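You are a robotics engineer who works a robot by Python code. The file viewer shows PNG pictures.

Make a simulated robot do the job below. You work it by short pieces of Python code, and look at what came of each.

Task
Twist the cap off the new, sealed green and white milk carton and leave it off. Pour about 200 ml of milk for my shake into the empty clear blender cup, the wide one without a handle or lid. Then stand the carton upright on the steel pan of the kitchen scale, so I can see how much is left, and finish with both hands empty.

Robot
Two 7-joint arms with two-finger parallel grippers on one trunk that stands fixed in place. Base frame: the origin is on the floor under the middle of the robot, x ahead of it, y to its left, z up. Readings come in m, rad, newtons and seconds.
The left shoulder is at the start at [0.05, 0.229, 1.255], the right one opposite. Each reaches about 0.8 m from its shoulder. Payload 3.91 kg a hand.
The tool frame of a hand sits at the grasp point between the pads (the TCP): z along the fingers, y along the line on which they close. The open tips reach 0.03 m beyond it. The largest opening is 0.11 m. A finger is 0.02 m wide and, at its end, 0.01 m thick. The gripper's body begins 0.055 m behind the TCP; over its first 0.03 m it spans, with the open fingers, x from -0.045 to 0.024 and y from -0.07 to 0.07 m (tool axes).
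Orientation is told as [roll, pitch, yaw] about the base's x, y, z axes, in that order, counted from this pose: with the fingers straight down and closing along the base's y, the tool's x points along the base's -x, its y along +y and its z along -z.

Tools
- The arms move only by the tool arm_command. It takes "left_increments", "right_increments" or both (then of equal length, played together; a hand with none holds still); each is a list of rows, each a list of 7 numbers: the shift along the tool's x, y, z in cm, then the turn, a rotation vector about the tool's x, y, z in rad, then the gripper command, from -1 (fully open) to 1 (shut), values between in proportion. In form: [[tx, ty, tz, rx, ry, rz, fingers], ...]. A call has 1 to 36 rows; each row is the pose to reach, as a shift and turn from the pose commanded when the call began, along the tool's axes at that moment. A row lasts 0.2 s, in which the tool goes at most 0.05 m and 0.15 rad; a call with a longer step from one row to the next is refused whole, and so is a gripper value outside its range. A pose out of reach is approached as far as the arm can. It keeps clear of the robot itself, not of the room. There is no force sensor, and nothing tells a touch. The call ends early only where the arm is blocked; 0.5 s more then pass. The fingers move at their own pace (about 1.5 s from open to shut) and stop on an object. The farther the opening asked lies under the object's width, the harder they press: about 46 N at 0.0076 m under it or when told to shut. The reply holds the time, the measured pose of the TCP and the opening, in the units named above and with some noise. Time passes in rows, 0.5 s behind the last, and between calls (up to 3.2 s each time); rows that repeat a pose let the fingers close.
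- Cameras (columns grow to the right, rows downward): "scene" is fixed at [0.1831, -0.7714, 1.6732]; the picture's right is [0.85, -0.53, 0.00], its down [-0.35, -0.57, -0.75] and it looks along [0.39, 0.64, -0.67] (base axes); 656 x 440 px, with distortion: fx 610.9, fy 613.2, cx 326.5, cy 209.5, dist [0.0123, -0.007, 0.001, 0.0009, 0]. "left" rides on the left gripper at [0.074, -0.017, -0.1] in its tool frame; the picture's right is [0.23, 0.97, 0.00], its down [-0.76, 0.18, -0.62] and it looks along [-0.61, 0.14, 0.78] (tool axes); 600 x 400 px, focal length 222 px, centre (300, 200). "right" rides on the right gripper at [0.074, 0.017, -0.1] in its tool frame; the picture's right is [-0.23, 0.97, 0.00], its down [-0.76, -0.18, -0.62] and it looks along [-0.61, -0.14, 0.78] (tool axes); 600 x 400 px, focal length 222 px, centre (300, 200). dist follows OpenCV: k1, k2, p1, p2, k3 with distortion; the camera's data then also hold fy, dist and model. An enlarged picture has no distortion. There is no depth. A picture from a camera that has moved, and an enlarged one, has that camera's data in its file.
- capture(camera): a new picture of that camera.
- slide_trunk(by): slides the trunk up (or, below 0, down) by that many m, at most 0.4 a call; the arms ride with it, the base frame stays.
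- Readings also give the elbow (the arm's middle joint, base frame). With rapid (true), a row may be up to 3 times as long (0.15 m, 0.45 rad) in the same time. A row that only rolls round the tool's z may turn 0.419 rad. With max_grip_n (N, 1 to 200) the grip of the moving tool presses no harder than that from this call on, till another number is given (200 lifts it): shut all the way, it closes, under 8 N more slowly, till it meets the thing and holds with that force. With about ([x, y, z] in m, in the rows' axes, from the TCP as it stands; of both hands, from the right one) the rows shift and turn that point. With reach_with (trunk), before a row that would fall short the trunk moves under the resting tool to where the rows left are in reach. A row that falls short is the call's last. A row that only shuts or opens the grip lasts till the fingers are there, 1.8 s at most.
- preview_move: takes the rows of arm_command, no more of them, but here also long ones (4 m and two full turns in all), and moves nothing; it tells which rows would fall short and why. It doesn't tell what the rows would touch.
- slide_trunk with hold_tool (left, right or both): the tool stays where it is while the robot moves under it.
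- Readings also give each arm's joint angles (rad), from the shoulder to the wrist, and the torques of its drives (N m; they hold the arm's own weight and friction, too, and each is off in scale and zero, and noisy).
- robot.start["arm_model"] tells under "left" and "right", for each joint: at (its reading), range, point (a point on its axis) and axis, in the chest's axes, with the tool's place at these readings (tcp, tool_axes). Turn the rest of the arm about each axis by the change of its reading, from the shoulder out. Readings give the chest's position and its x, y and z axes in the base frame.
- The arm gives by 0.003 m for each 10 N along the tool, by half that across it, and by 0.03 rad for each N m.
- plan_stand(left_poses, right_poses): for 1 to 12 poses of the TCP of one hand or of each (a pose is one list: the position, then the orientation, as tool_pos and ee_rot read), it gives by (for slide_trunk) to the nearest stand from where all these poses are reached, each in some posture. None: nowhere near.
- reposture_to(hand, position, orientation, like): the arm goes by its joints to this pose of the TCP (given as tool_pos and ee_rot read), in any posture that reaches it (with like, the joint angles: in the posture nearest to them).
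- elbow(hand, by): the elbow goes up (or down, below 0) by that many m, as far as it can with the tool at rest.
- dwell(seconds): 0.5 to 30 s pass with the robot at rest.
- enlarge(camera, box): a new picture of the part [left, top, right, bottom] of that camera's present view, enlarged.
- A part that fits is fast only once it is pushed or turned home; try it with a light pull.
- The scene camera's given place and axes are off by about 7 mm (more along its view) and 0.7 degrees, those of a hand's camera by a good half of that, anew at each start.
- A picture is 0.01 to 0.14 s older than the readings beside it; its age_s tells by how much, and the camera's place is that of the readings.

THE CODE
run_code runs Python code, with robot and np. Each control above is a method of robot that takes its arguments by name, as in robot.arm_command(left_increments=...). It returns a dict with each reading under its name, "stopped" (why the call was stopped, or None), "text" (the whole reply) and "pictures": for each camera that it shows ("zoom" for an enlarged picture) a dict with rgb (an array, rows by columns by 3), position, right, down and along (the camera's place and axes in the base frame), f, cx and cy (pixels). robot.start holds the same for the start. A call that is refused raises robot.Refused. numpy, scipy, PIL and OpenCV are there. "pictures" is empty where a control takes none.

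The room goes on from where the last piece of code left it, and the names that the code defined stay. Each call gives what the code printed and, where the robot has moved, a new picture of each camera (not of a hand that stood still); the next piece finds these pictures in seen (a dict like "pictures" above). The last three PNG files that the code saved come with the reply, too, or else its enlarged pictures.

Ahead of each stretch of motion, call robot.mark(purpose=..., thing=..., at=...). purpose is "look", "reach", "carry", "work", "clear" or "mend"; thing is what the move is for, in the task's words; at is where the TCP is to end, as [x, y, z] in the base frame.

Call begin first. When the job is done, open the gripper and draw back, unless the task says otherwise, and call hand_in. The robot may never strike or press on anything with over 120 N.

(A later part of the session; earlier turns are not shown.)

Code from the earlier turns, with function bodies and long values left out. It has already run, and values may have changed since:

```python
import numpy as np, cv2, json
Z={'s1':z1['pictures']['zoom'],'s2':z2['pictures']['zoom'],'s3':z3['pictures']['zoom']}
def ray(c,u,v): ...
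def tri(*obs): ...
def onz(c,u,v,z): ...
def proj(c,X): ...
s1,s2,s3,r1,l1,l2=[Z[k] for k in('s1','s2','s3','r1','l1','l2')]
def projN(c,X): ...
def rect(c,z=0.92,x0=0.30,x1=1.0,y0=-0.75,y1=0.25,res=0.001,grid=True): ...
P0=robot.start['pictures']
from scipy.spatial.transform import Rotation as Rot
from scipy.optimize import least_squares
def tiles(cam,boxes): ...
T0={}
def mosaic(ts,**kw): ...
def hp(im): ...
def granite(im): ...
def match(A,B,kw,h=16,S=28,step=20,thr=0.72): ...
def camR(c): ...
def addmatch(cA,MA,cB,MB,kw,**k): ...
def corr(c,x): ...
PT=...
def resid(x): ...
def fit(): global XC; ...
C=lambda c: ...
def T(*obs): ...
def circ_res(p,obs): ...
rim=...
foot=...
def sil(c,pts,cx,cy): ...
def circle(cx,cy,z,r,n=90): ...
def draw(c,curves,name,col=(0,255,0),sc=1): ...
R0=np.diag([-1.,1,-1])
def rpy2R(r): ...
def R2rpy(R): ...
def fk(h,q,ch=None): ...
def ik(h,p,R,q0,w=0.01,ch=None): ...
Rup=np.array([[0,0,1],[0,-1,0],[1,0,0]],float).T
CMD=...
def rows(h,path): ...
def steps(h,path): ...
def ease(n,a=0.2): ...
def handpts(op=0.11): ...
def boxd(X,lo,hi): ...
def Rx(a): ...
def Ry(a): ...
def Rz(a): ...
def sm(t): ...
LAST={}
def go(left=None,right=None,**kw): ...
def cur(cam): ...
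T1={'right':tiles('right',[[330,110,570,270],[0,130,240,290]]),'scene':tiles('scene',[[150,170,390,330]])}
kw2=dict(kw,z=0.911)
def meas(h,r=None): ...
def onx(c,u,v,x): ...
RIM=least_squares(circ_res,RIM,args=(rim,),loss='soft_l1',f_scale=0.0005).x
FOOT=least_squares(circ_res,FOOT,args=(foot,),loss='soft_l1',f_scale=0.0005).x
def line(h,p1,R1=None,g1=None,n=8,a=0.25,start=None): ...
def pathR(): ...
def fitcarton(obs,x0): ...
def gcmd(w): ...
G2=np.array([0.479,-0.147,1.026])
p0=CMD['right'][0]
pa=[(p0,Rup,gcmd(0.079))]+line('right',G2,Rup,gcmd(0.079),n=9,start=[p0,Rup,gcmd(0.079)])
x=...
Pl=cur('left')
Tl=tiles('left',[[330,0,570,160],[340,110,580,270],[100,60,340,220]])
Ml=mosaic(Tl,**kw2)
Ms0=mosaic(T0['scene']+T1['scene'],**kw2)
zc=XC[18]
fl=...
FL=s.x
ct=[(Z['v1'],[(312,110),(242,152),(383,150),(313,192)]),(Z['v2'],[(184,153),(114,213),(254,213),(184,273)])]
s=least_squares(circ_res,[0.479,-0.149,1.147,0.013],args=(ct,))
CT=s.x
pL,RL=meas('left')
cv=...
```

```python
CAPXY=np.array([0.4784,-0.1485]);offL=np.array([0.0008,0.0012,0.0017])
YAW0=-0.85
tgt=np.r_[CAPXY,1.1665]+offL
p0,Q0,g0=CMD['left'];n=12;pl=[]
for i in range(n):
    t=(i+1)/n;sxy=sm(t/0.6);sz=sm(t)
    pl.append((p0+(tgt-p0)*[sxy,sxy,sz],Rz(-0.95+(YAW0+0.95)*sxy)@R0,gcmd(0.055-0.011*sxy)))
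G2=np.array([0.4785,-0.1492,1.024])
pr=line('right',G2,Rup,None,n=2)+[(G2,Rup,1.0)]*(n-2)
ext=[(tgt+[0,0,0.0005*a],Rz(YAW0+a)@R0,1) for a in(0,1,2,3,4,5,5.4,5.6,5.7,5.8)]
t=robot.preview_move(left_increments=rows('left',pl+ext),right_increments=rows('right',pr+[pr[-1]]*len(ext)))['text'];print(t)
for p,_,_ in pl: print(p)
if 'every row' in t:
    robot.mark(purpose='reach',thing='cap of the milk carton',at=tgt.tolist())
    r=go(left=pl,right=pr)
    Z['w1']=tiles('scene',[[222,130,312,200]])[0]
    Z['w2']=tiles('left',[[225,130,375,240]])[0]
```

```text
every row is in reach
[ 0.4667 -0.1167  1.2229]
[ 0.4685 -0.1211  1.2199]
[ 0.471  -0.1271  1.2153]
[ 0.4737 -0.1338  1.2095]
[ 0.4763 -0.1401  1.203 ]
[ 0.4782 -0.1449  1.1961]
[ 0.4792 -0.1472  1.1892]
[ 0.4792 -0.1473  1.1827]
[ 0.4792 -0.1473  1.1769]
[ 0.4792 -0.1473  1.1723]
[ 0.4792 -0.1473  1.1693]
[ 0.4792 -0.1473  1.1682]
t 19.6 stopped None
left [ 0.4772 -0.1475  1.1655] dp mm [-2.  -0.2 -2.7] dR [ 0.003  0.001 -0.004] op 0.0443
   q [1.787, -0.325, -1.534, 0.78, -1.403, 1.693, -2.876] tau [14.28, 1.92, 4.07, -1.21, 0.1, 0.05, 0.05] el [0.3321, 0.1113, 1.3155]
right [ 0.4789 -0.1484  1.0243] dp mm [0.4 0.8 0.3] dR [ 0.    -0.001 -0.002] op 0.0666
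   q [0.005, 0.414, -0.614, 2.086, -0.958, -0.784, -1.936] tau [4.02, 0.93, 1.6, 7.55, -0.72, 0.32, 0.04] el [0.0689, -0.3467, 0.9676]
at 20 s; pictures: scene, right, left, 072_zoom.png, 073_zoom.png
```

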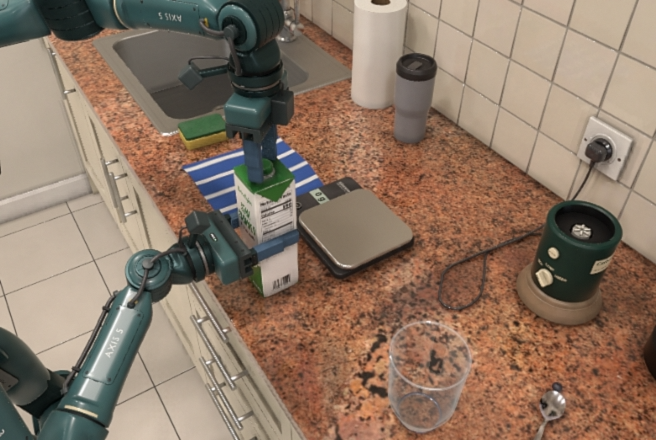

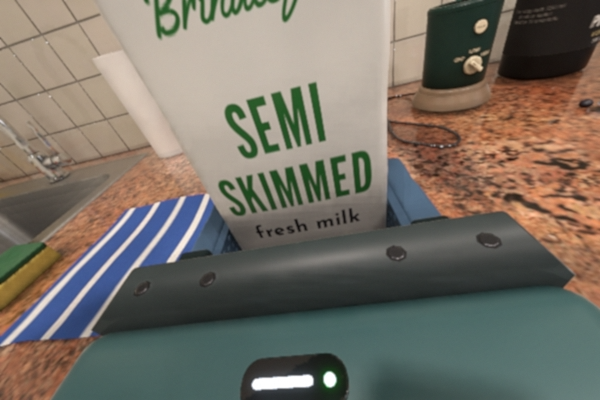

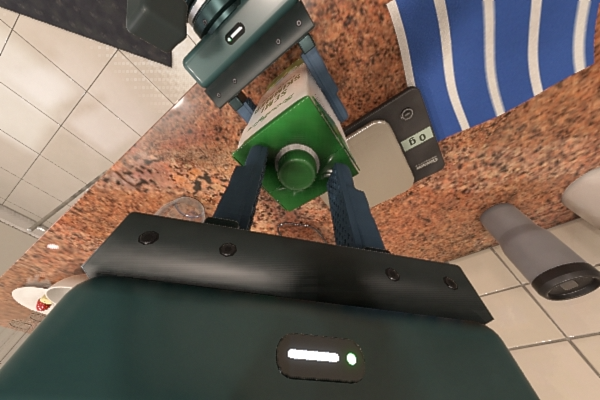

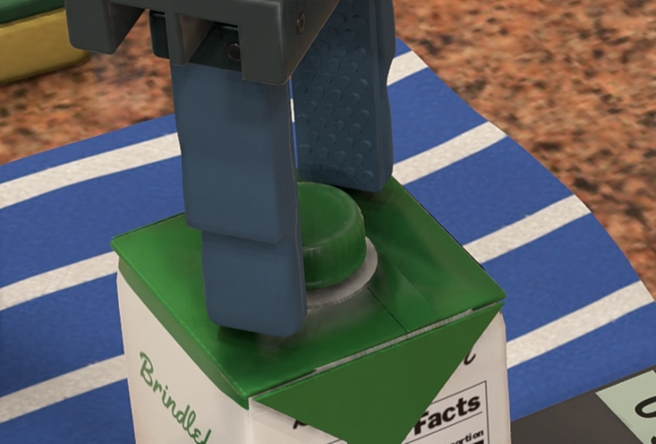

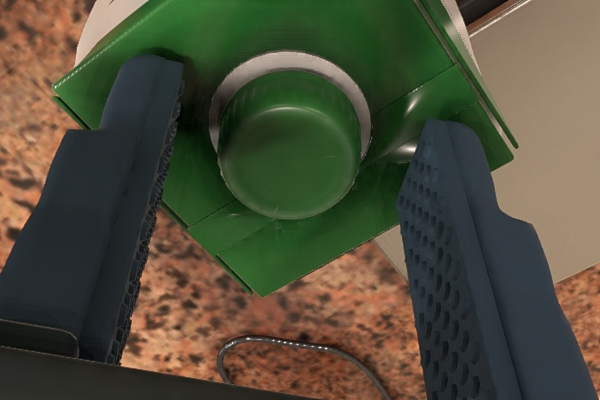

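```python
pL,RL=meas('left')
ct=[(Z['w2'],[(290,108),(222,165),(358,163),(290,219)])]
def cfix(p,obs,z): return circ_res([p[0],p[1],z,p[2]],obs)
s=least_squares(cfix,[0.478,-0.148,0.012],args=(ct,1.1472));print(s.x,'tcp',pL,'in tool',RL.T@(np.r_[s.x[:2],1.1472]-pL))
fl=[(Z['w2'],[(290,50),(209,125),(372,125),(235,68),(348,72)])]
s=least_squares(cfix,[0.478,-0.148,0.016],args=(fl,1.1339));print(s.x)
print(onz(C(Z['w1']),110,243,1.1325),onz(C(Z['w1']),505,297,1.1325))
```

```text
[ 0.4786 -0.1488  0.0121] tcp [ 0.4772 -0.1475  1.1655] in tool [-0.002   0.0002  0.0183]
[ 0.478  -0.1485  0.0158]
[ 0.4448 -0.1173  1.1325] [ 0.5101 -0.1811  1.1325]
at 20 s; pictures: none, as the robot has not moved
```

```python
pc=CMD['left'][0]+[0.0010,-0.0010,0.0004]
robot.mark(purpose='work',thing='cap of the milk carton',at=pc.tolist())
pl=[(pc,Rz(YAW0)@R0,gcmd(0.036)),(pc,Rz(YAW0)@R0,1.0)]
A1=1.7
pl+=[(pc+[0,0,0.0005*A1*s],Rz(YAW0+A1*s)@R0,1.0) for s in ease(15,0.2)]
print(steps('left',pl))
r=go(left=pl)
Z['x1']=tiles('scene',[[222,130,312,200]])[0]
Z['x2']=tiles('left',[[225,130,375,240]])[0]
```

```text
(np.float64(0.001469693845669896), 0.1349206349206351)
t 23.4 stopped None
left [ 0.4798 -0.1497  1.1691] dp mm [-0.4 -1.4 -0.4] dR [0.005 0.003 0.002] op 0.0258
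   q [1.815, -0.342, -1.585, 0.744, -1.342, 1.681, -1.196] tau [12.69, 1.55, 3.25, -2.06, -0.07, -0.46, 0.06] el [0.3287, 0.105, 1.3209]
right [ 0.4793 -0.1489  1.0244] dp mm [0.8 0.3 0.4] dR [ 0.004  0.001 -0.006] op 0.0666
   q [0.007, 0.414, -0.613, 2.086, -0.951, -0.784, -1.936] tau [3.99, 1.02, 0.6, 8.19, -0.58, 0.56, -0.12] el [0.0689, -0.3467, 0.9676]
at 23 s; pictures: scene, right, left, 076_zoom.png, 077_zoom.png
```

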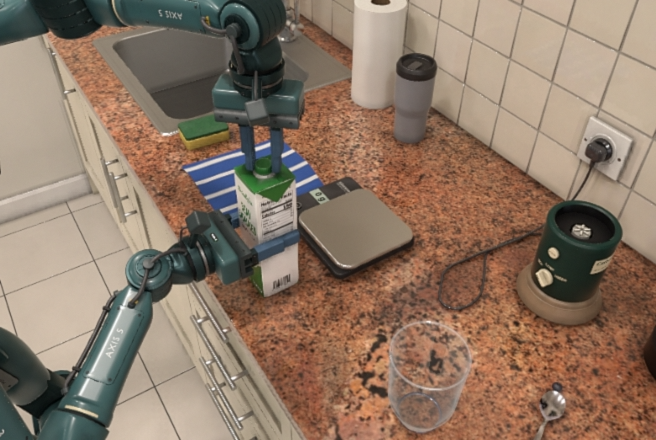

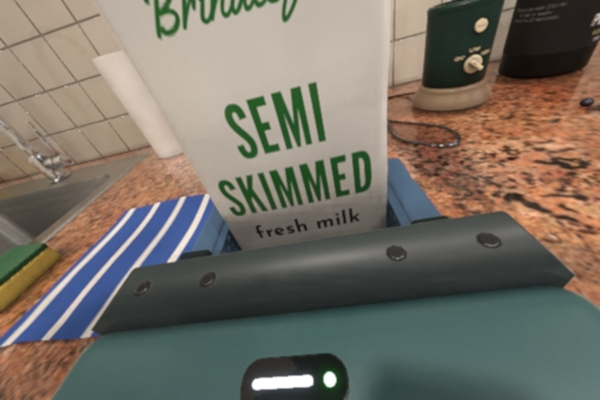

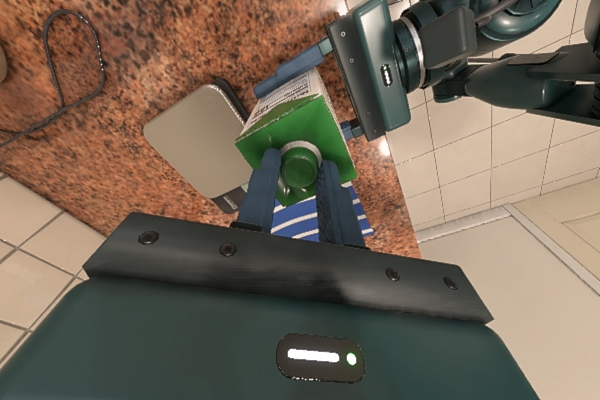

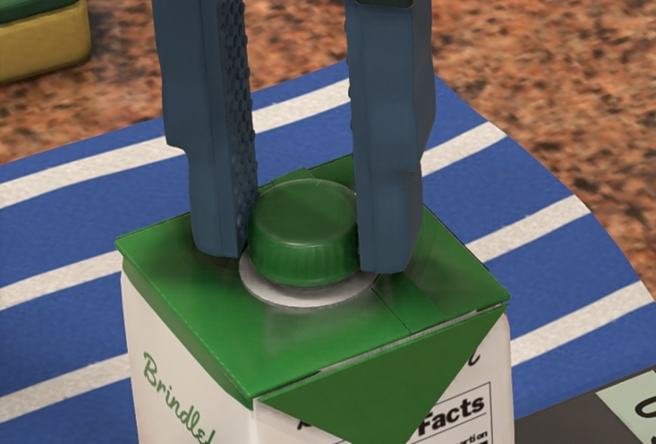

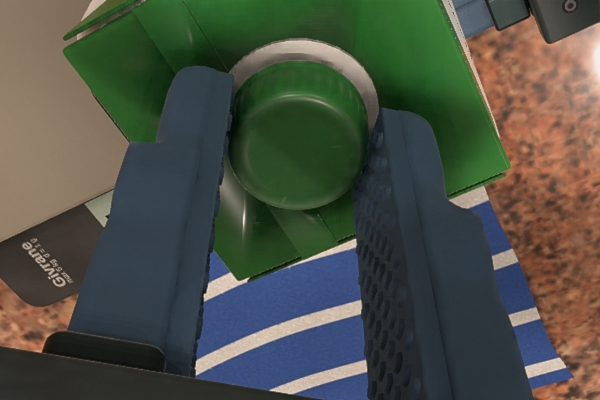

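```python
def onaxis(c,u,v,xy):
    p,d=ray(C(c),u,v);t=-((p[:2]-xy)@d[:2])/(d[:2]@d[:2]);return p+t*d
print(onaxis(Z['x1'],308,212,CAPXY+[0.0006,0]),T((Z['x1'],308,212),(Z['x2'],297,152)))
A2=5.75
p0=CMD['left'][0]
pl=[(p0+[0,0,0.00055*(A2-A1)*s],Rz(YAW0+A1+(A2-A1)*s)@R0,1.0) for s in ease(31,0.1)]
print(steps('left',pl))
t=robot.preview_move(left_increments=rows('left',pl))['text'];print(t)
if 'every row' in t:
    r=go(left=pl);print([l for l in r['text'].split('\n') if 'allow' in l])
    Z['y1']=tiles('scene',[[222,130,312,200]])[0]
    Z['y2']=tiles('left',[[225,130,375,240]])[0]
```

```text
[ 0.4793 -0.1486  1.1475] (array([ 0.4785, -0.1501,  1.1487]), [5.5133698021048645e-05, 5.513369802099895e-05])
(np.float64(7.814904934377864e-05), 0.1420891806247181)
every row is in reach
t 29.9 stopped None
left [ 0.4778 -0.1477  1.1715] dp mm [-2.4  0.6 -0.2] dR [-0.002  0.003  0.   ] op 0.0258
   q [1.937, -0.349, -1.841, 0.759, -1.045, 1.562, 2.817] tau [14.11, 3.53, 2.45, -3.36, -0.2, 0.07, 0.0] el [0.3171, 0.1053, 1.3537]
right [ 0.4791 -0.1483  1.0243] dp mm [0.6 0.9 0.3] dR [-0.001 -0.001 -0.002] op 0.0666
   q [0.003, 0.412, -0.614, 2.08, -0.963, -0.78, -1.932] tau [3.7, 0.95, 1.68, 7.7, -0.61, 0.15, 0.02] el [0.0667, -0.3425, 0.9675]
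["left joints allow a turn about the tool's z of: [5.76, -0.175]"]
at 30 s; pictures: scene, right, left, 081_zoom.png, 082_zoom.png
```

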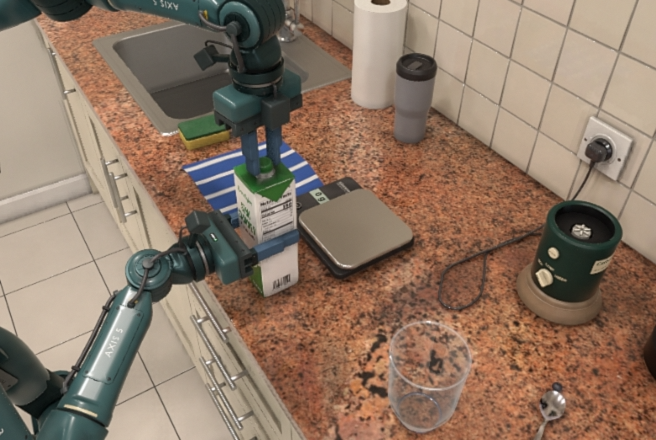

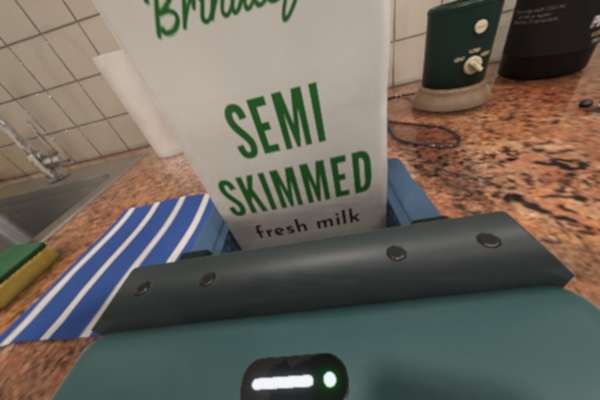

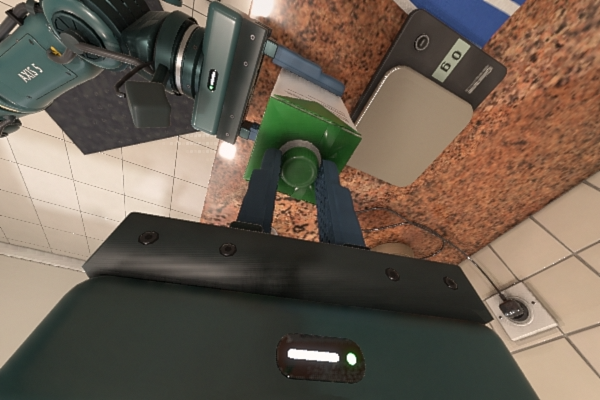

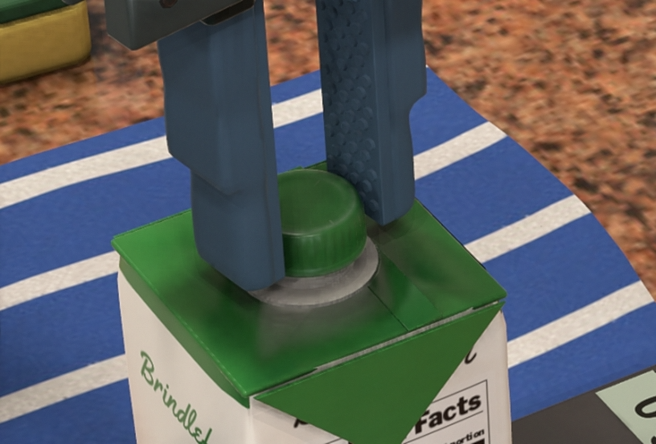

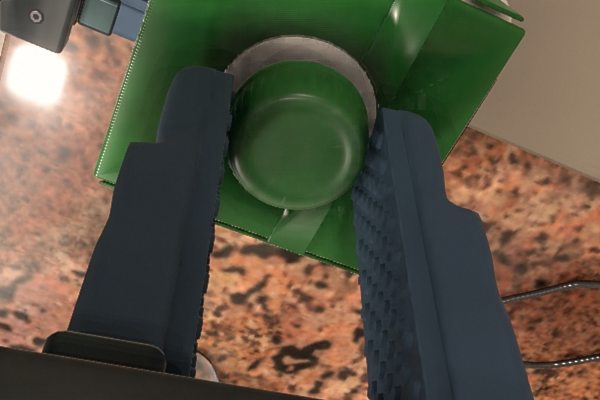

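```python
p0,Q0,_=CMD['left']
r=go(left=line('left',p0+[0,0,0.004],n=3))
Z['y3']=tiles('scene',[[222,130,312,200]])[0]
Z['y4']=tiles('left',[[225,130,375,240]])[0]
```

```text
t 30.7 stopped None
left [ 0.4799 -0.1484  1.175 ] dp mm [-0.3 -0.1 -0.7] dR [ 0.     0.003 -0.002] op 0.0258
   q [1.943, -0.349, -1.838, 0.752, -1.044, 1.571, 2.812] tau [13.98, 4.15, 3.33, -3.1, -0.05, 0.1, -0.03] el [0.318, 0.1047, 1.3553]
right [ 0.4791 -0.1485  1.0243] dp mm [0.6 0.7 0.3] dR [-0.    -0.002 -0.006] op 0.0666
   q [0.003, 0.412, -0.613, 2.08, -0.963, -0.78, -1.93] tau [4.06, 1.22, 1.39, 7.5, -0.73, 0.37, 0.05] el [0.065, -0.3429, 0.9668]
at 31 s; pictures: scene, right, left, 085_zoom.png, 086_zoom.png
```

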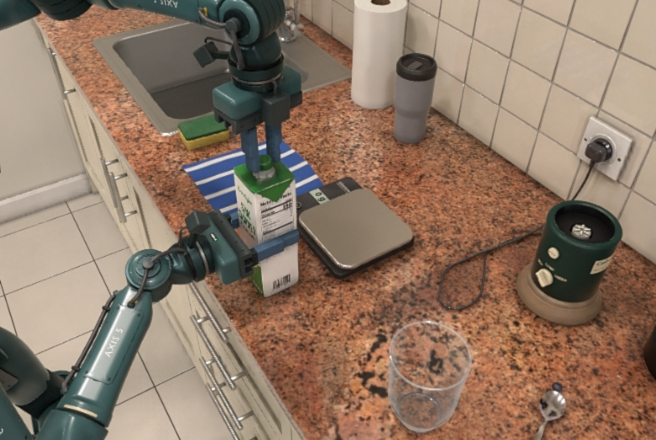

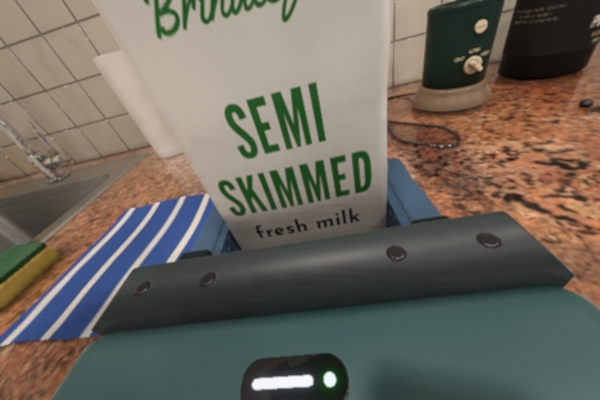

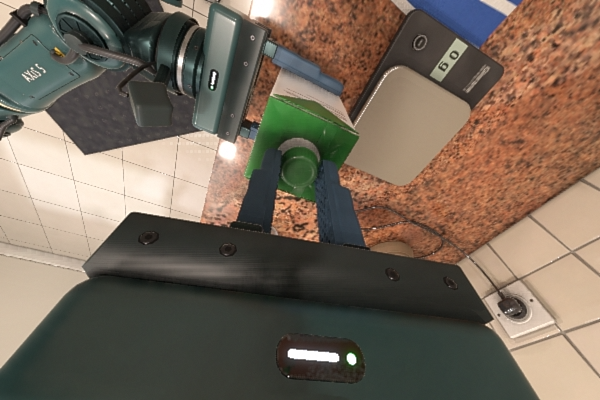

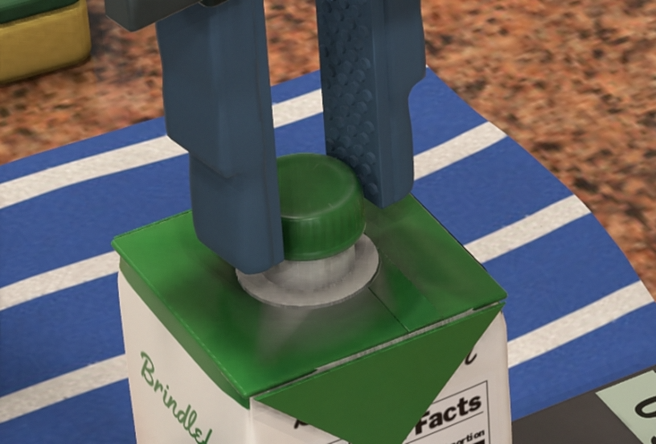

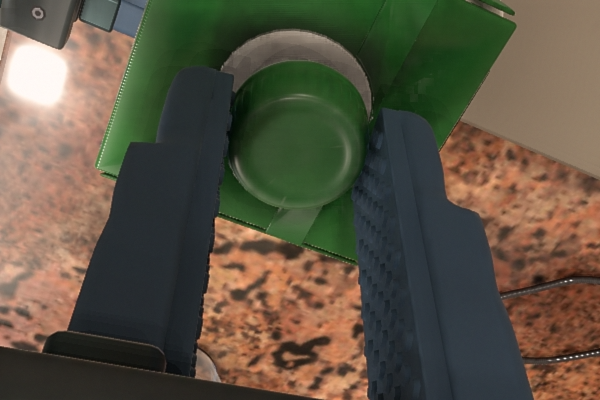

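```python
from scipy.interpolate import CubicSpline, PchipInterpolator
def spline(pts,n,a=0.2):
    pts=np.array(pts,float);d=np.r_[0,np.cumsum(np.linalg.norm(np.diff(pts,axis=0),axis=1))]
    f=PchipInterpolator(d/d[-1],pts);return f(ease(n,a))
GR0=meas('right');Z['gr0']=cur('right')
p0=CMD['left'][0];CAPP=np.array([0.43,0.04])
n=22
P=spline([p0,p0+[0,0,0.022],[0.472,-0.115,1.212],[0.452,-0.02,1.19],[0.435,0.032,1.10],[0.4305,0.04,1.0],[0.4305,0.04,0.965]],n,0.25)
yaw0=YAW0+A2;YAW1=np.pi+0.1
pl=[(p,Rz(yaw0+(YAW1-yaw0)*sm((i-2)/(n-3)))@R0,1.0) for i,p in enumerate(P)]
q0=CMD['right'][0]
pr=[(q0+[0,0,0.02*sm((i-12)/8)],Rup,1.0) for i in range(n)]
for a,b in zip(pl,pr): print(a[0],b[0][2].round(4))
print(steps('left',pl))
t=robot.preview_move(left_increments=rows('left',pl),right_increments=rows('right',pr))['text'];print(t)
```

```text
[ 0.4802 -0.1483  1.181 ] 1.024
[ 0.4802 -0.1483  1.1903] 1.024
[ 0.4801 -0.1478  1.1997] 1.024
[ 0.4766 -0.1341  1.2082] 1.024
[ 0.4712 -0.1113  1.212 ] 1.024
[ 0.4664 -0.0884  1.2099] 1.024
[ 0.4617 -0.0645  1.2054] 1.024
[ 0.4571 -0.0419  1.1991] 1.024
[ 0.4528 -0.0231  1.1916] 1.024
[ 0.4486 -0.0081  1.1809] 1.024
[0.4442 0.0062 1.1633] 1.024
[0.4401 0.0185 1.1415] 1.024
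[0.4368 0.0277 1.1183] 1.024
[0.4347 0.0325 1.0963] 1.0249
[0.4332 0.0354 1.0745] 1.0271
[0.4319 0.0377 1.0517] 1.0303
[0.431  0.0392 1.0285] 1.034
[0.4305 0.0399 1.0072] 1.0377
[0.4305 0.04   0.9905] 1.0409
[0.4305 0.04   0.9778] 1.0431
[0.4305 0.04   0.9694] 1.044
[0.4305 0.04   0.965 ] 1.044
(np.float64(0.02538860523159972), 0.1308060029753494)
every row is in reach
at 31 s; pictures: scene
```

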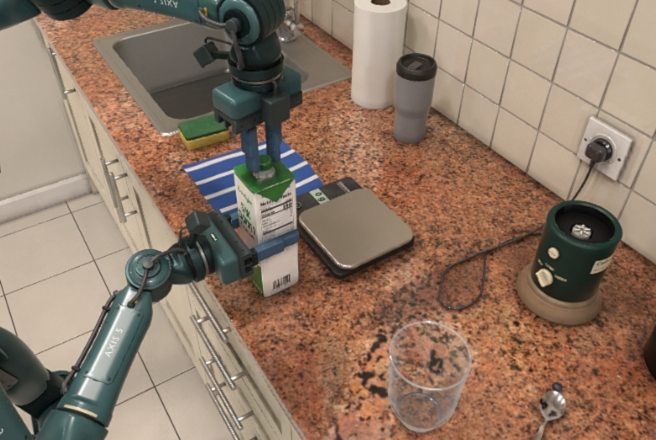

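```python
robot.mark(purpose='carry',thing='cap of the milk carton',at=[0.4305,0.04,0.945])
r=go(left=pl,right=pr)
Z['z1']=tiles('scene',[[222,125,312,195]])[0]
Z['z2']=tiles('scene',[[220,230,320,305]])[0]
Z['z3']=tiles('left',[[225,130,375,240]])[0]
Z['gr1']=cur('right')
```

```text
t 35.6 stopped None
left [0.4291 0.0407 0.9658] dp mm [-1.4  0.7  0.8] dR [-0.     0.001  0.005] op 0.0258
   q [1.641, 0.312, -1.979, 1.688, -1.548, 1.18, 1.461] tau [12.96, 0.05, 5.53, -1.03, 0.07, -0.01, 0.02] el [0.3483, 0.3095, 1.2652]
right [ 0.48   -0.1484  1.0442] dp mm [1.5 0.8 0.2] dR [ 0.001 -0.001  0.   ] op 0.0666
   q [0.033, 0.424, -0.616, 2.135, -0.885, -0.826, -2.002] tau [5.4, 0.94, 1.99, 9.88, -1.16, 0.87, -0.03] el [0.0785, -0.3482, 0.9703]
at 36 s; pictures: scene, right, left, 092_zoom.png, 093_zoom.png, 094_zoom.png
```

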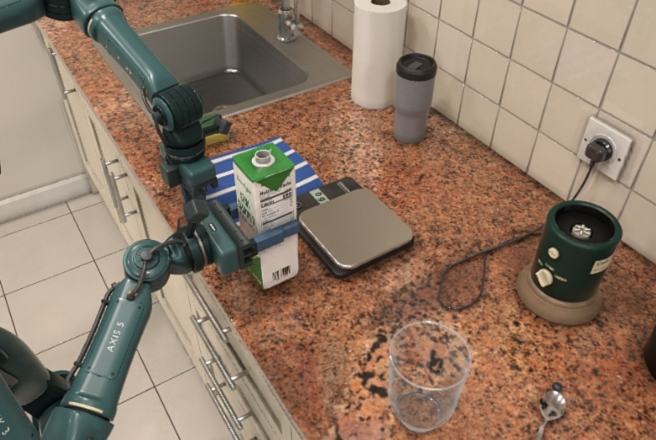

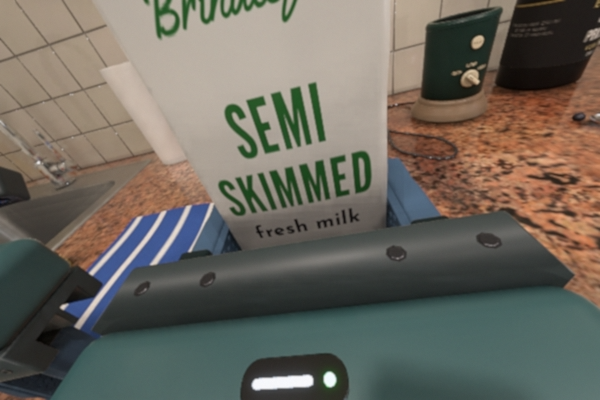

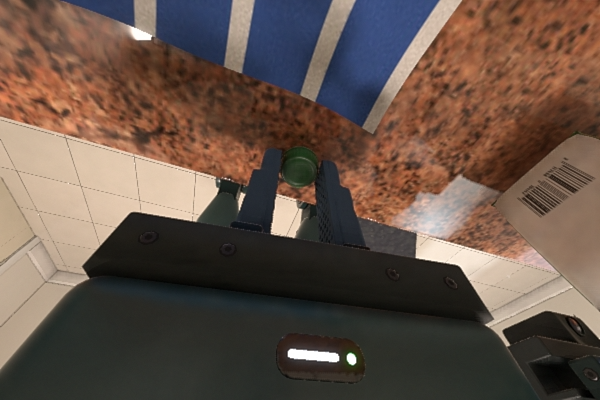

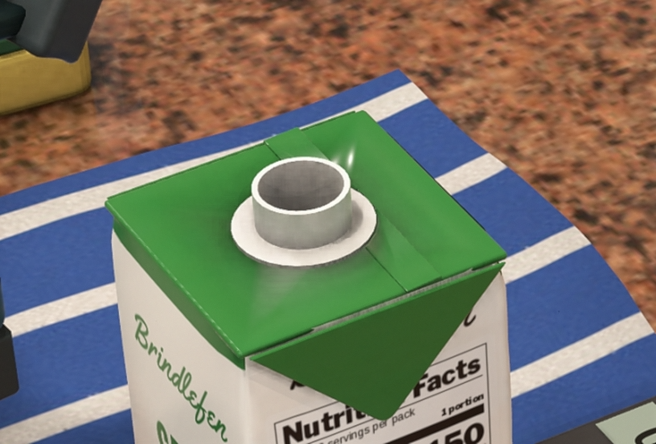

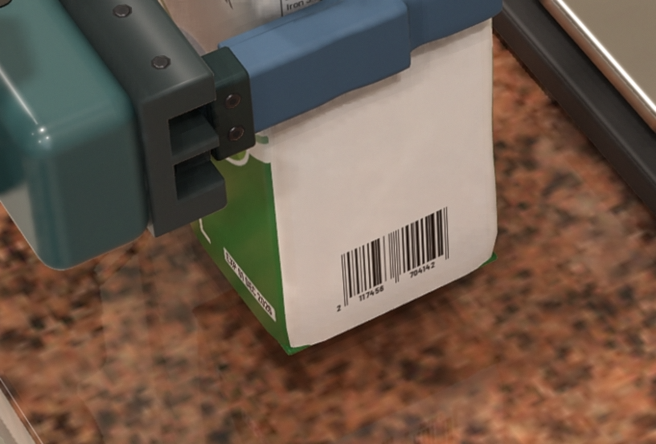

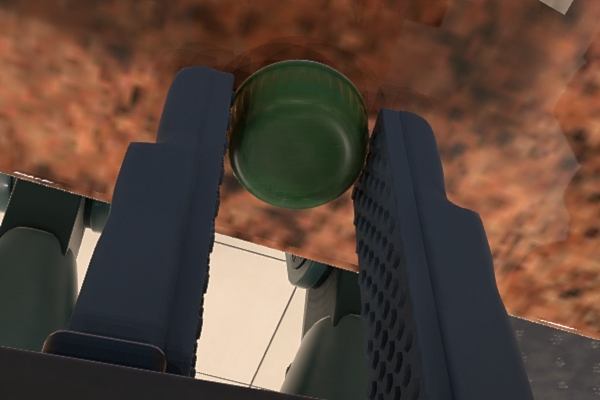

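```python
def slip(c0,c1):
    a=cv2.cvtColor(c0['rgb'],cv2.COLOR_RGB2GRAY).astype(np.float32);b=cv2.cvtColor(c1['rgb'],cv2.COLOR_RGB2GRAY).astype(np.float32)
    out=[]
    for (u0,v0,u1,v1) in((225,85,335,155),(225,160,370,240),(160,2,290,38)):
        R=cv2.matchTemplate(b,a[v0:v1,u0:u1],cv2.TM_CCOEFF_NORMED);_,mx,_,(j,i)=cv2.minMaxLoc(R)
        try:
            di=0.5*(R[i-1,j]-R[i+1,j])/(R[i-1,j]-2*R[i,j]+R[i+1,j]);dj=0.5*(R[i,j-1]-R[i,j+1])/(R[i,j-1]-2*R[i,j]+R[i,j+1])
        except Exception: di=dj=0
        out.append((round(float(j+dj-u0),2),round(float(i+di-v0),2),round(mx,2)))
    return out
print(slip(Z['gr0'],Z['gr1']))
def jac(h,q):
    p,R,_=fk(h,q);J=np.zeros((6,7))
    for i in range(7):
        d=np.array(q,float);d[i]+=1e-5;p2,R2,_=fk(h,d);J[:3,i]=(p2-p)/1e-5;J[3:,i]=Rot.from_matrix(R2@R.T).as_rotvec()/1e-5
    return J
print('tau per 10 N',jac('right',r['right_joint angles'])[2]*10)
pR,RR=meas('right')
x=fitcarton([(Z['z1'],'tfr',243,357),(Z['z1'],'tfl',106,201),(Z['z1'],'trr',507,258),(Z['z1'],'trl',363,111),(Z['z2'],'bfr',289,354),(Z['z2'],'brr',497,257)],[0.479,-0.148,0.932,0,0,0]);print(x)
sp=[(Z['z1'],[(301,156),(251,186),(351,186),(301,216),(265,165),(337,207)])]
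for z in(1.163,1.165,1.167):
    print(z,least_squares(cfix,[0.479,-0.148,0.011],args=(sp,z)).x)
sp=[(Z['z1'],[(301,161),(257,186),(345,186),(301,211)])]
print(least_squares(cfix,[0.479,-0.148,0.011],args=(sp,1.165)).x, pR)
```

```text
[(-0.04, 0.04, 1.0), (-0.02, 0.01, 1.0), (-0.06, -0.0, 1.0)]
tau per 10 N [ 4.291  -0.8057  1.7897  4.119  -1.2675  0.7981 -0.0001]
res mm [0.2 0.3 0.3 0.3 0.9 0.9]
[ 0.4807 -0.1454  0.9282 -0.0016 -0.001  -0.0011]
1.163 [ 0.4789 -0.1481  0.0111]
1.165 [ 0.4777 -0.1506  0.0111]
1.167 [ 0.4766 -0.153   0.011 ]
[ 0.4777 -0.1506  0.0093] [ 0.48   -0.1484  1.0442]
at 36 s; pictures: none, as the robot has not moved
```

```python
RIM=least_squares(circ_res,RIM,args=(rim,),loss='soft_l1',f_scale=0.0005).x;FOOT=least_squares(circ_res,FOOT,args=(foot,),loss='soft_l1',f_scale=0.0005).x;print(RIM,FOOT,zc)
CX,CY,RZ=RIM[:3]
# carton in the hand (world axes at upright), relative to TCP
HG=1.0243-zc; DX=-0.0007
LIP=np.array([DX,-0.0093,0.2205+0.0115-HG]);print('HG',HG,'LIP',LIP)
pts=[]
for zz in np.linspace(-HG,0.2205-HG,45):
    for xx in np.linspace(-0.034,0.034,7): pts+= [[xx,-0.035,zz],[xx,0.035,zz]]
for xx in np.linspace(-0.055,0.03,10):
    for zz in(-0.012,0,0.012): pts.append([xx,-0.034-0.018,zz])
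for xx in(-0.053,-0.085,-0.12):
    for zz in np.linspace(-0.045,0.026,6): pts.append([xx,-0.075,zz])
for xx in(-0.075,-0.1,-0.125):
    for yy in(-0.04,0.0): pts.append([xx,yy,0.095])
pts=np.array(pts)
def clear(p,th):
    X=pts@Rx(th).T+p
    dr=np.hypot(X[:,0]-CX,X[:,1]-CY)-0.0505;dz=X[:,2]-RZ
    return np.hypot(np.maximum(dr,0),np.maximum(dz,0)).min(),X[:,2].min()-zc
def pourpose(deg):
    th=np.radians(deg);off=np.interp(deg,[0,20,35,50,65,90],[0.125,0.068,0.031,0.022,0.020,0.020])
    for lz in np.arange(1.05,1.25,0.0005):
        p=np.array([CX,CY+off,lz])-Rx(th)@LIP
        c,b=clear(p,th)
        if c>0.009 and b>0.018: return p,lz
PP={}
for d in range(0,91,5):
    p,lz=pourpose(d);PP[d]=p;print(d,p,round(lz-RZ,3),np.round(clear(p,np.radians(d)),3))
```

```text
[ 0.5288 -0.4692  1.0458  0.05  ] [ 0.5288 -0.4696  0.9144  0.0303] 0.9125846791035284
HG 0.11171532089647163 LIP [-0.0007 -0.0093  0.1203]
0 [ 0.5295 -0.3349  1.0427] 0.117 [0.029 0.018]
5 [ 0.5295 -0.3387  1.045 ] 0.118 [0.026 0.018]
10 [ 0.5295 -0.3426  1.0472] 0.118 [0.022 0.018]
15 [ 0.5295 -0.3468  1.0477] 0.116 [0.019 0.018]
20 [ 0.5295 -0.3513  1.0477] 0.112 [0.014 0.018]
25 [ 0.5295 -0.3542  1.0469] 0.106 [0.012 0.018]
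30 [ 0.5295 -0.3576  1.045 ] 0.099 [0.01  0.018]
35 [ 0.5295 -0.3616  1.0708] 0.118 [0.009 0.047]
40 [ 0.5295 -0.3567  1.0408] 0.081 [0.009 0.02 ]
45 [ 0.5295 -0.3525  1.042 ] 0.075 [0.009 0.026]
50 [ 0.5295 -0.349   1.0448] 0.069 [0.009 0.034]
55 [ 0.5295 -0.344   1.0471] 0.063 [0.009 0.042]
60 [ 0.5295 -0.3397  1.0509] 0.057 [0.009 0.051]
65 [ 0.5295 -0.3362  1.0561] 0.053 [0.009 0.057]
70 [ 0.5295 -0.333   1.0616] 0.048 [0.009 0.063]
75 [ 0.5295 -0.3306  1.0679] 0.044 [0.009 0.071]
80 [ 0.5295 -0.3291  1.0748] 0.041 [0.009 0.081]
85 [ 0.5295 -0.3285  1.0823] 0.038 [0.009 0.091]
90 [ 0.5295 -0.3289  1.0898] 0.035 [0.009 0.102]
at 36 s; pictures: none, as the robot has not moved
```

```python
TAB=np.array([[0,-0.300,1.062],[10,-0.321,1.057],[20,-0.338,1.052],[30,-0.351,1.047],[35,-0.355,1.045],[40,-0.3555,1.044],[45,-0.3525,1.044],[50,-0.349,1.046],[55,-0.344,1.049],[60,-0.3397,1.053],[65,-0.3362,1.058],[70,-0.333,1.063],[75,-0.3306,1.069],[80,-0.3291,1.076],[85,-0.3285,1.083],[90,-0.3289,1.091]])
fT=PchipInterpolator(TAB[:,0],TAB[:,1:])
PX=0.5285
def pp(d): return (np.r_[PX,fT(d)+[-0.0007,0]],Rx(np.radians(d))@Rup,1.0)
print([round(clear(pp(d)[0],np.radians(d))[0],4) for d in range(0,90,5)])
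# right: carry and tilt
q0=CMD['right'][0]
way=[np.r_[q0,0],[0.488,-0.19,1.058,0],[0.515,-0.26,1.063,0]]+[np.r_[pp(d)[0],np.radians(d)*0.12] for d in(4,10,20,30,35,40,45)]
n=28
W=spline(way,n,0.3)
pr=[(w[:3],Rx(w[3]/0.12)@Rup,1.0) for w in W]
print([(round(np.degrees(w[3]/0.12)),round(float(clear(w[:3],w[3]/0.12)[0]),3)) for w in W]);print(steps('right',pr))
pd_=np.array([0.431,0.04,0.9435]);QL=CMD['left'][1]
pl1=line('left',pd_,n=5)+[(pd_,QL,gcmd(0.05))]
PL2=spline([pd_,pd_+[0,0,0.03],[0.42,0.06,1.03],[0.38,0.14,1.10]],14,0.25)
pl2=[(p,QL,gcmd(0.05)) for p in PL2];pl2+=[pl2[-1]]*(n-len(pl2))
t=robot.preview_move(right_increments=rows('right',pr+[pp(d) for d in(60,70,80,88)]))['text'];print(t)
t2=robot.preview_move(left_increments=rows('left',pl1+pl2[:14]))['text'];print(t2)
if 'every row' in t and 'every row' in t2:
    robot.mark(purpose='carry',thing='cap of the milk carton',at=pd_.tolist())
    r=go(left=pl1)
    if not r['stopped']:
        robot.mark(purpose='carry',thing='milk carton to the blender cup',at=pr[-1][0].tolist())
        r=go(left=pl2,right=pr)
        print(slip(Z['gr0'],cur('right')))
        Z['p1']=tiles('scene',[[330,240,520,440]])[0]
```

```text
[np.float64(0.0571), np.float64(0.0483), np.float64(0.0399), np.float64(0.032), np.float64(0.0239), np.float64(0.0188), np.float64(0.0158), np.float64(0.0135), np.float64(0.0119), np.float64(0.0101), np.float64(0.0095), np.float64(0.0101), np.float64(0.0104), np.float64(0.0106), np.float64(0.0102), np.float64(0.01), np.float64(0.0103), np.float64(0.0101)]
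[(0, 0.213), (0, 0.21), (0, 0.205), (0, 0.199), (0, 0.192), (0, 0.182), (0, 0.172), (0, 0.159), (0, 0.146), (0, 0.133), (0, 0.12), (0, 0.107), (0, 0.094), (1, 0.081), (2, 0.068), (3, 0.056), (5, 0.047), (10, 0.04), (15, 0.033), (19, 0.025), (24, 0.019), (29, 0.016), (33, 0.014), (37, 0.014), (40, 0.012), (42, 0.011), (44, 0.01), (45, 0.01)]
(np.float64(0.013652761390001862), 0.08653153403158172)
every row is in reach
every row is in reach
t 37.3 stopped None
left [0.43   0.0397 0.9427] dp mm [-1.  -0.3 -0.8] dR [-0.     0.002  0.006] op 0.0502
   q [1.597, 0.297, -2.0, 1.653, -1.58, 1.152, 1.456] tau [13.03, -0.69, 5.56, -0.63, 0.03, -0.03, 0.05] el [0.3508, 0.3023, 1.2555]
right [ 0.48   -0.1483  1.044 ] dp mm [1.5 0.9 0. ] dR [ 0.002 -0.003 -0.003] op 0.0666
   q [0.033, 0.424, -0.616, 2.135, -0.885, -0.826, -2.002] tau [5.49, 0.66, 2.1, 9.85, -1.15, 0.84, -0.02] el [0.0785, -0.3482, 0.9703]
t 43.2 stopped None
left [0.3801 0.1401 1.0988] dp mm [ 0.1  0.1 -1.2] dR [-0.     0.002  0.006] op 0.0502
   q [1.944, 0.721, -1.88, 2.08, -1.353, 1.391, 1.4] tau [10.72, -1.22, 5.14, -1.71, 0.04, -0.03, -0.01] el [0.2813, 0.4177, 1.3427]
right [ 0.5288 -0.3536  1.0438] dp mm [ 0.3 -0.4 -0.2] dR [ 0.003 -0.     0.002] op 0.0666
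   q [-0.093, 0.653, -0.042, 1.939, -0.328, -0.309, -1.393] tau [5.51, 5.85, 3.53, 9.19, -0.24, 1.09, 0.12] el [0.0483, -0.4168, 1.0092]
[(-0.05, 0.08, 1.0), (-0.03, 0.05, 0.98), (-0.09, 0.09, 1.0)]
at 43 s; pictures: scene, right, left, 102_zoom.png
```

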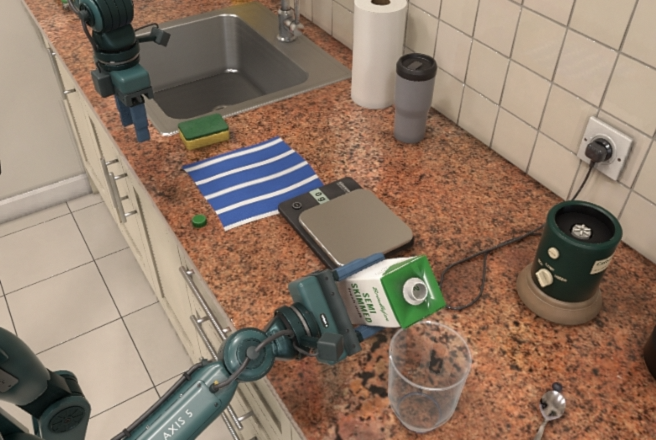

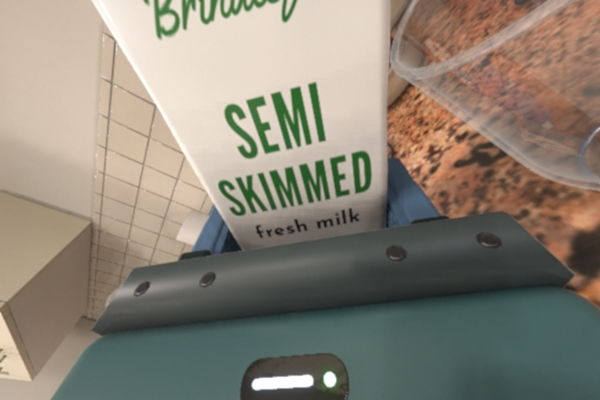

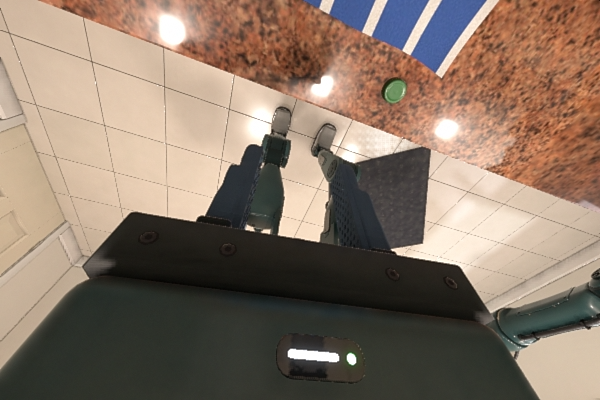

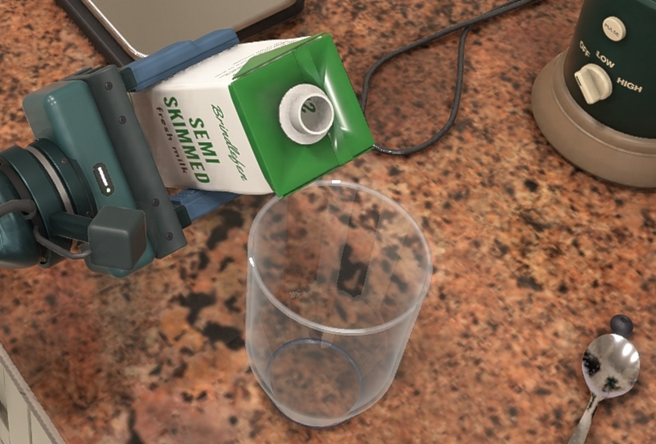

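```python
Z['p2']=tiles('scene',[[375,250,465,340]])[0]
def spoutcurves():
    p,R=meas('right');Q=R@Rup.T
    c=circle(DX,0,LIP[2],0.0111)@Q.T+p
    top=np.array([[DX-a_,-b_,0.2205-HG] for a_,b_ in((.0325,.0332),(-.0325,.0332),(-.0325,-.0332),(.0325,-.0332),(.0325,.0332))])@Q.T+p
    return [c,top],p+Q@LIP
cv,lip=spoutcurves();print(lip-[CX,CY,RZ])
draw(Z['p2'],cv+[circle(*RIM)],'a.png',col=(255,255,0),sc=1.5)
# volume model of the carton: air space for a tilt
def air(deg,w=0.066,d=0.066,L=0.217,lz=0.013,lr=0.0093):
    th=np.radians(deg);x=np.linspace(-w/2,w/2,400)
    depth=np.clip((lr-x)*np.tan(th)-lz,0,L);return depth.mean()*w*d*1e6
print([(d,round(air(d))) for d in(45,50,55,60,65,70,72,74,76,77,78,79,80,81,82,84,86)])
def rin(z): return np.interp(z,[zc+0.005,0.9435,RZ],[0.0268,0.0412,0.0474])
def vol(z):
    zz=np.linspace(zc+0.005,z,200);return np.trapz(np.pi*rin(zz)**2,zz)*1e6 if hasattr(np,'trapz') else np.trapezoid(np.pi*rin(zz)**2,zz)*1e6
print([(z,round(vol(z))) for z in(0.925,0.935,0.945,0.955,0.96,0.963,0.966,0.97,RZ)])
```

```text
[-0.0005  0.0237  0.0762]
[(45, 28), (50, 39), (55, 52), (60, 69), (65, 93), (70, 128), (72, 148), (74, 172), (76, 202), (77, 221), (78, 243), (79, 269), (80, 299), (81, 331), (82, 362), (84, 423), (86, 484)]
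[(0.925, 19), (0.935, 55), (0.945, 104), (0.955, 158), (0.96, 186), (0.963, 203), (0.966, 220), (0.97, 242), (np.float64(1.0457935483734706), 727)]
at 43 s; pictures: a.png
```

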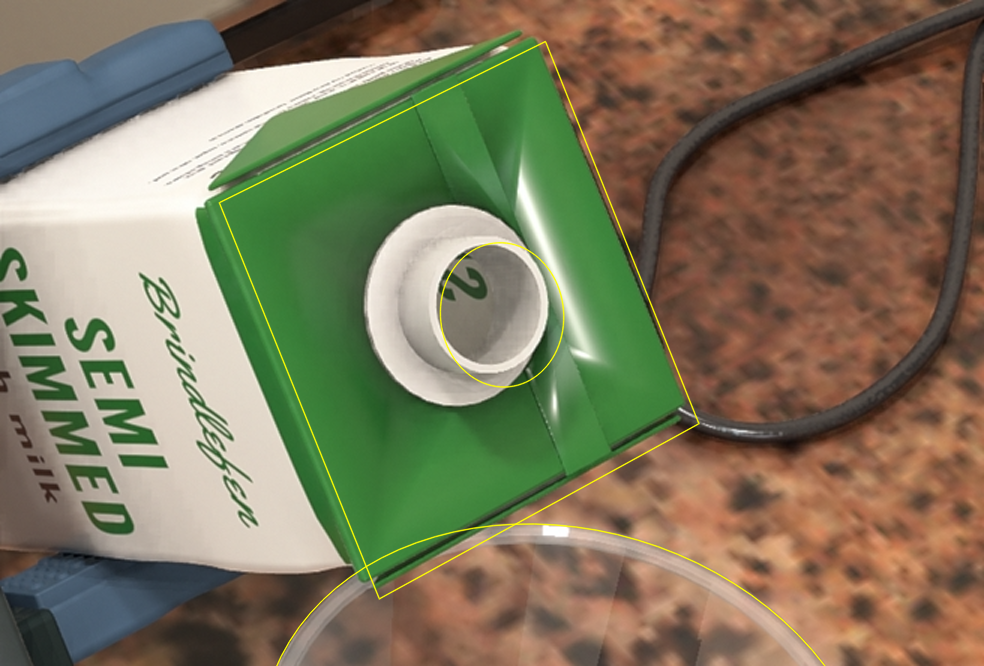

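```python
ext=[]
for d in(95,100,105,110):
    th=np.radians(d)
    for lz in np.arange(1.05,1.25,0.0005):
        p=np.array([CX,CY+0.021,lz])-Rx(th)@LIP
        if clear(p,th)[0]>0.0095: break
    ext.append([d,p[1],p[2]])
TAB=np.vstack([TAB[TAB[:,0]<=90],ext]);print(TAB[-7:]);fT=PchipInterpolator(TAB[:,0],TAB[:,1:])
TH=45.0
def tilt(to,n,a=0.2,hold=0):
    global TH
    pa=[pp(TH+(to-TH)*s) for s in ease(n,a)];pa+=[pa[-1]]*hold
    r=robot.arm_command(right_increments=rows('right',pa));CMD['right']=list(pa[-1]);LAST['r']=r;TH=to
    p,R=meas('right');print('t',r['clock'],r['stopped'],'tilt',np.degrees(Rot.from_matrix(R@Rup.T).as_rotvec()).round(2),'dp',((p-pa[-1][0])*1000).round(1),'op',r['right_opening'],r['right_joint torques'])
    return r
robot.mark(purpose='work',thing='pour milk into the blender cup',at=pp(80)[0].tolist())
r=tilt(70,18)
Z['p3']=tiles('scene',[[385,275,465,345]])[0]
Z['p4']=tiles('scene',[[350,280,510,440]])[0]
```

```text
[[ 80.      -0.3291   1.076 ]
 [ 85.      -0.3285   1.083 ]
 [ 90.      -0.3289   1.091 ]
 [ 95.      -0.3291   1.0997]
 [100.      -0.3313   1.109 ]
 [105.      -0.3344   1.1176]
 [110.      -0.3383   1.1259]]
t 47.0 None tilt [70.06 -0.04 -0.13] dp [ 0.5  0.9 -1. ] op 0.0666 [6.23, 4.65, 3.15, 9.32, -0.2, 1.51, 0.14]
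at 47 s; pictures: scene, right, 106_zoom.png, 107_zoom.png
```

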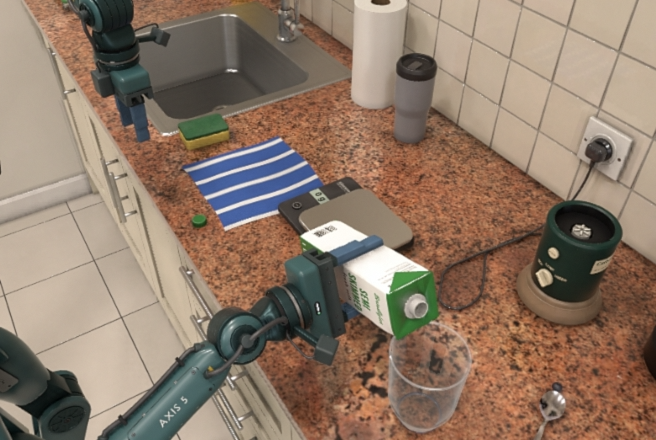

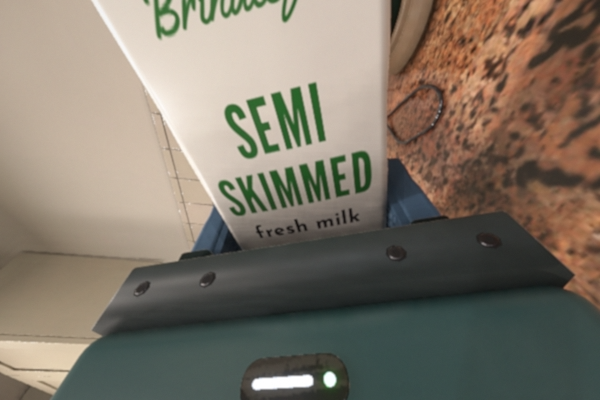

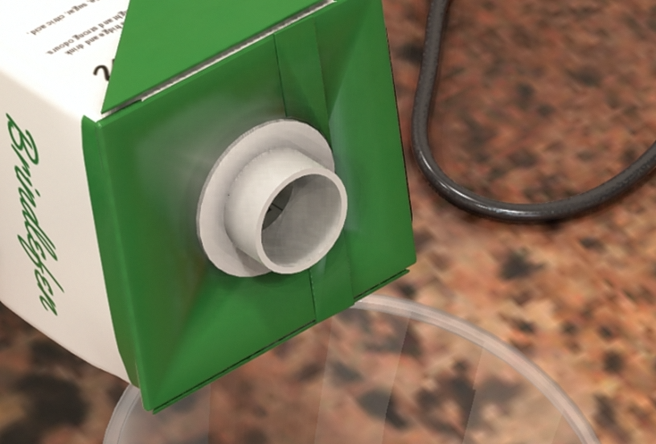

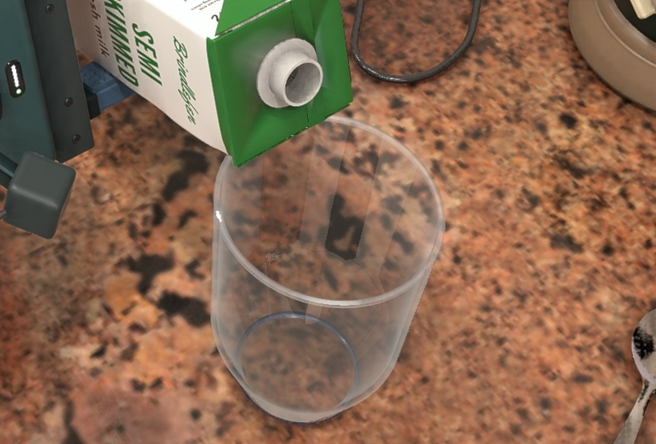

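```python
BOX=[350,280,510,440]
base=Z['p4']['rgb'].astype(float)
def white(c):
    im=c['rgb'].astype(float);w=(im.min(-1)>140)&(im.max(-1)-im.min(-1)<55)&((im-base).min(-1)>12)
    m=np.zeros(w.shape,bool);m[190:425,215:440]=True
    w=cv2.morphologyEx((w&m).astype(np.uint8),cv2.MORPH_OPEN,np.ones((2,2),np.uint8))
    return int(w.sum())
for to,n in((78,8),(82,5),(85.5,5)):
    r=tilt(to,n)
    c=tiles('scene',[BOX])[0];wn=white(c);print('white',wn)
    if wn>60 or r['stopped']: break
Z['p5']=tiles('scene',[[385,285,465,355]])[0]
```

```text
t 49.1 None tilt [78.2   0.04 -0.12] dp [ 1.1  1.5 -1.3] op 0.0666 [6.35, 4.33, 3.17, 9.09, -0.4, 1.79, 0.09]
white 0
t 50.4 None tilt [81.98 -0.12 -0.03] dp [ 0.5  0.2 -0.9] op 0.0666 [6.29, 4.98, 2.95, 9.62, -0.33, 1.68, 0.02]
white 0
t 52.1 None tilt [85.65 -0.26 -0.07] dp [ 0.3  1.4 -0.3] op 0.0666 [5.76, 4.38, 3.11, 9.01, -0.43, 1.86, 0.03]
white 0
at 53 s; pictures: scene, right, 112_zoom.png, 114_zoom.png, 115_zoom.png
```

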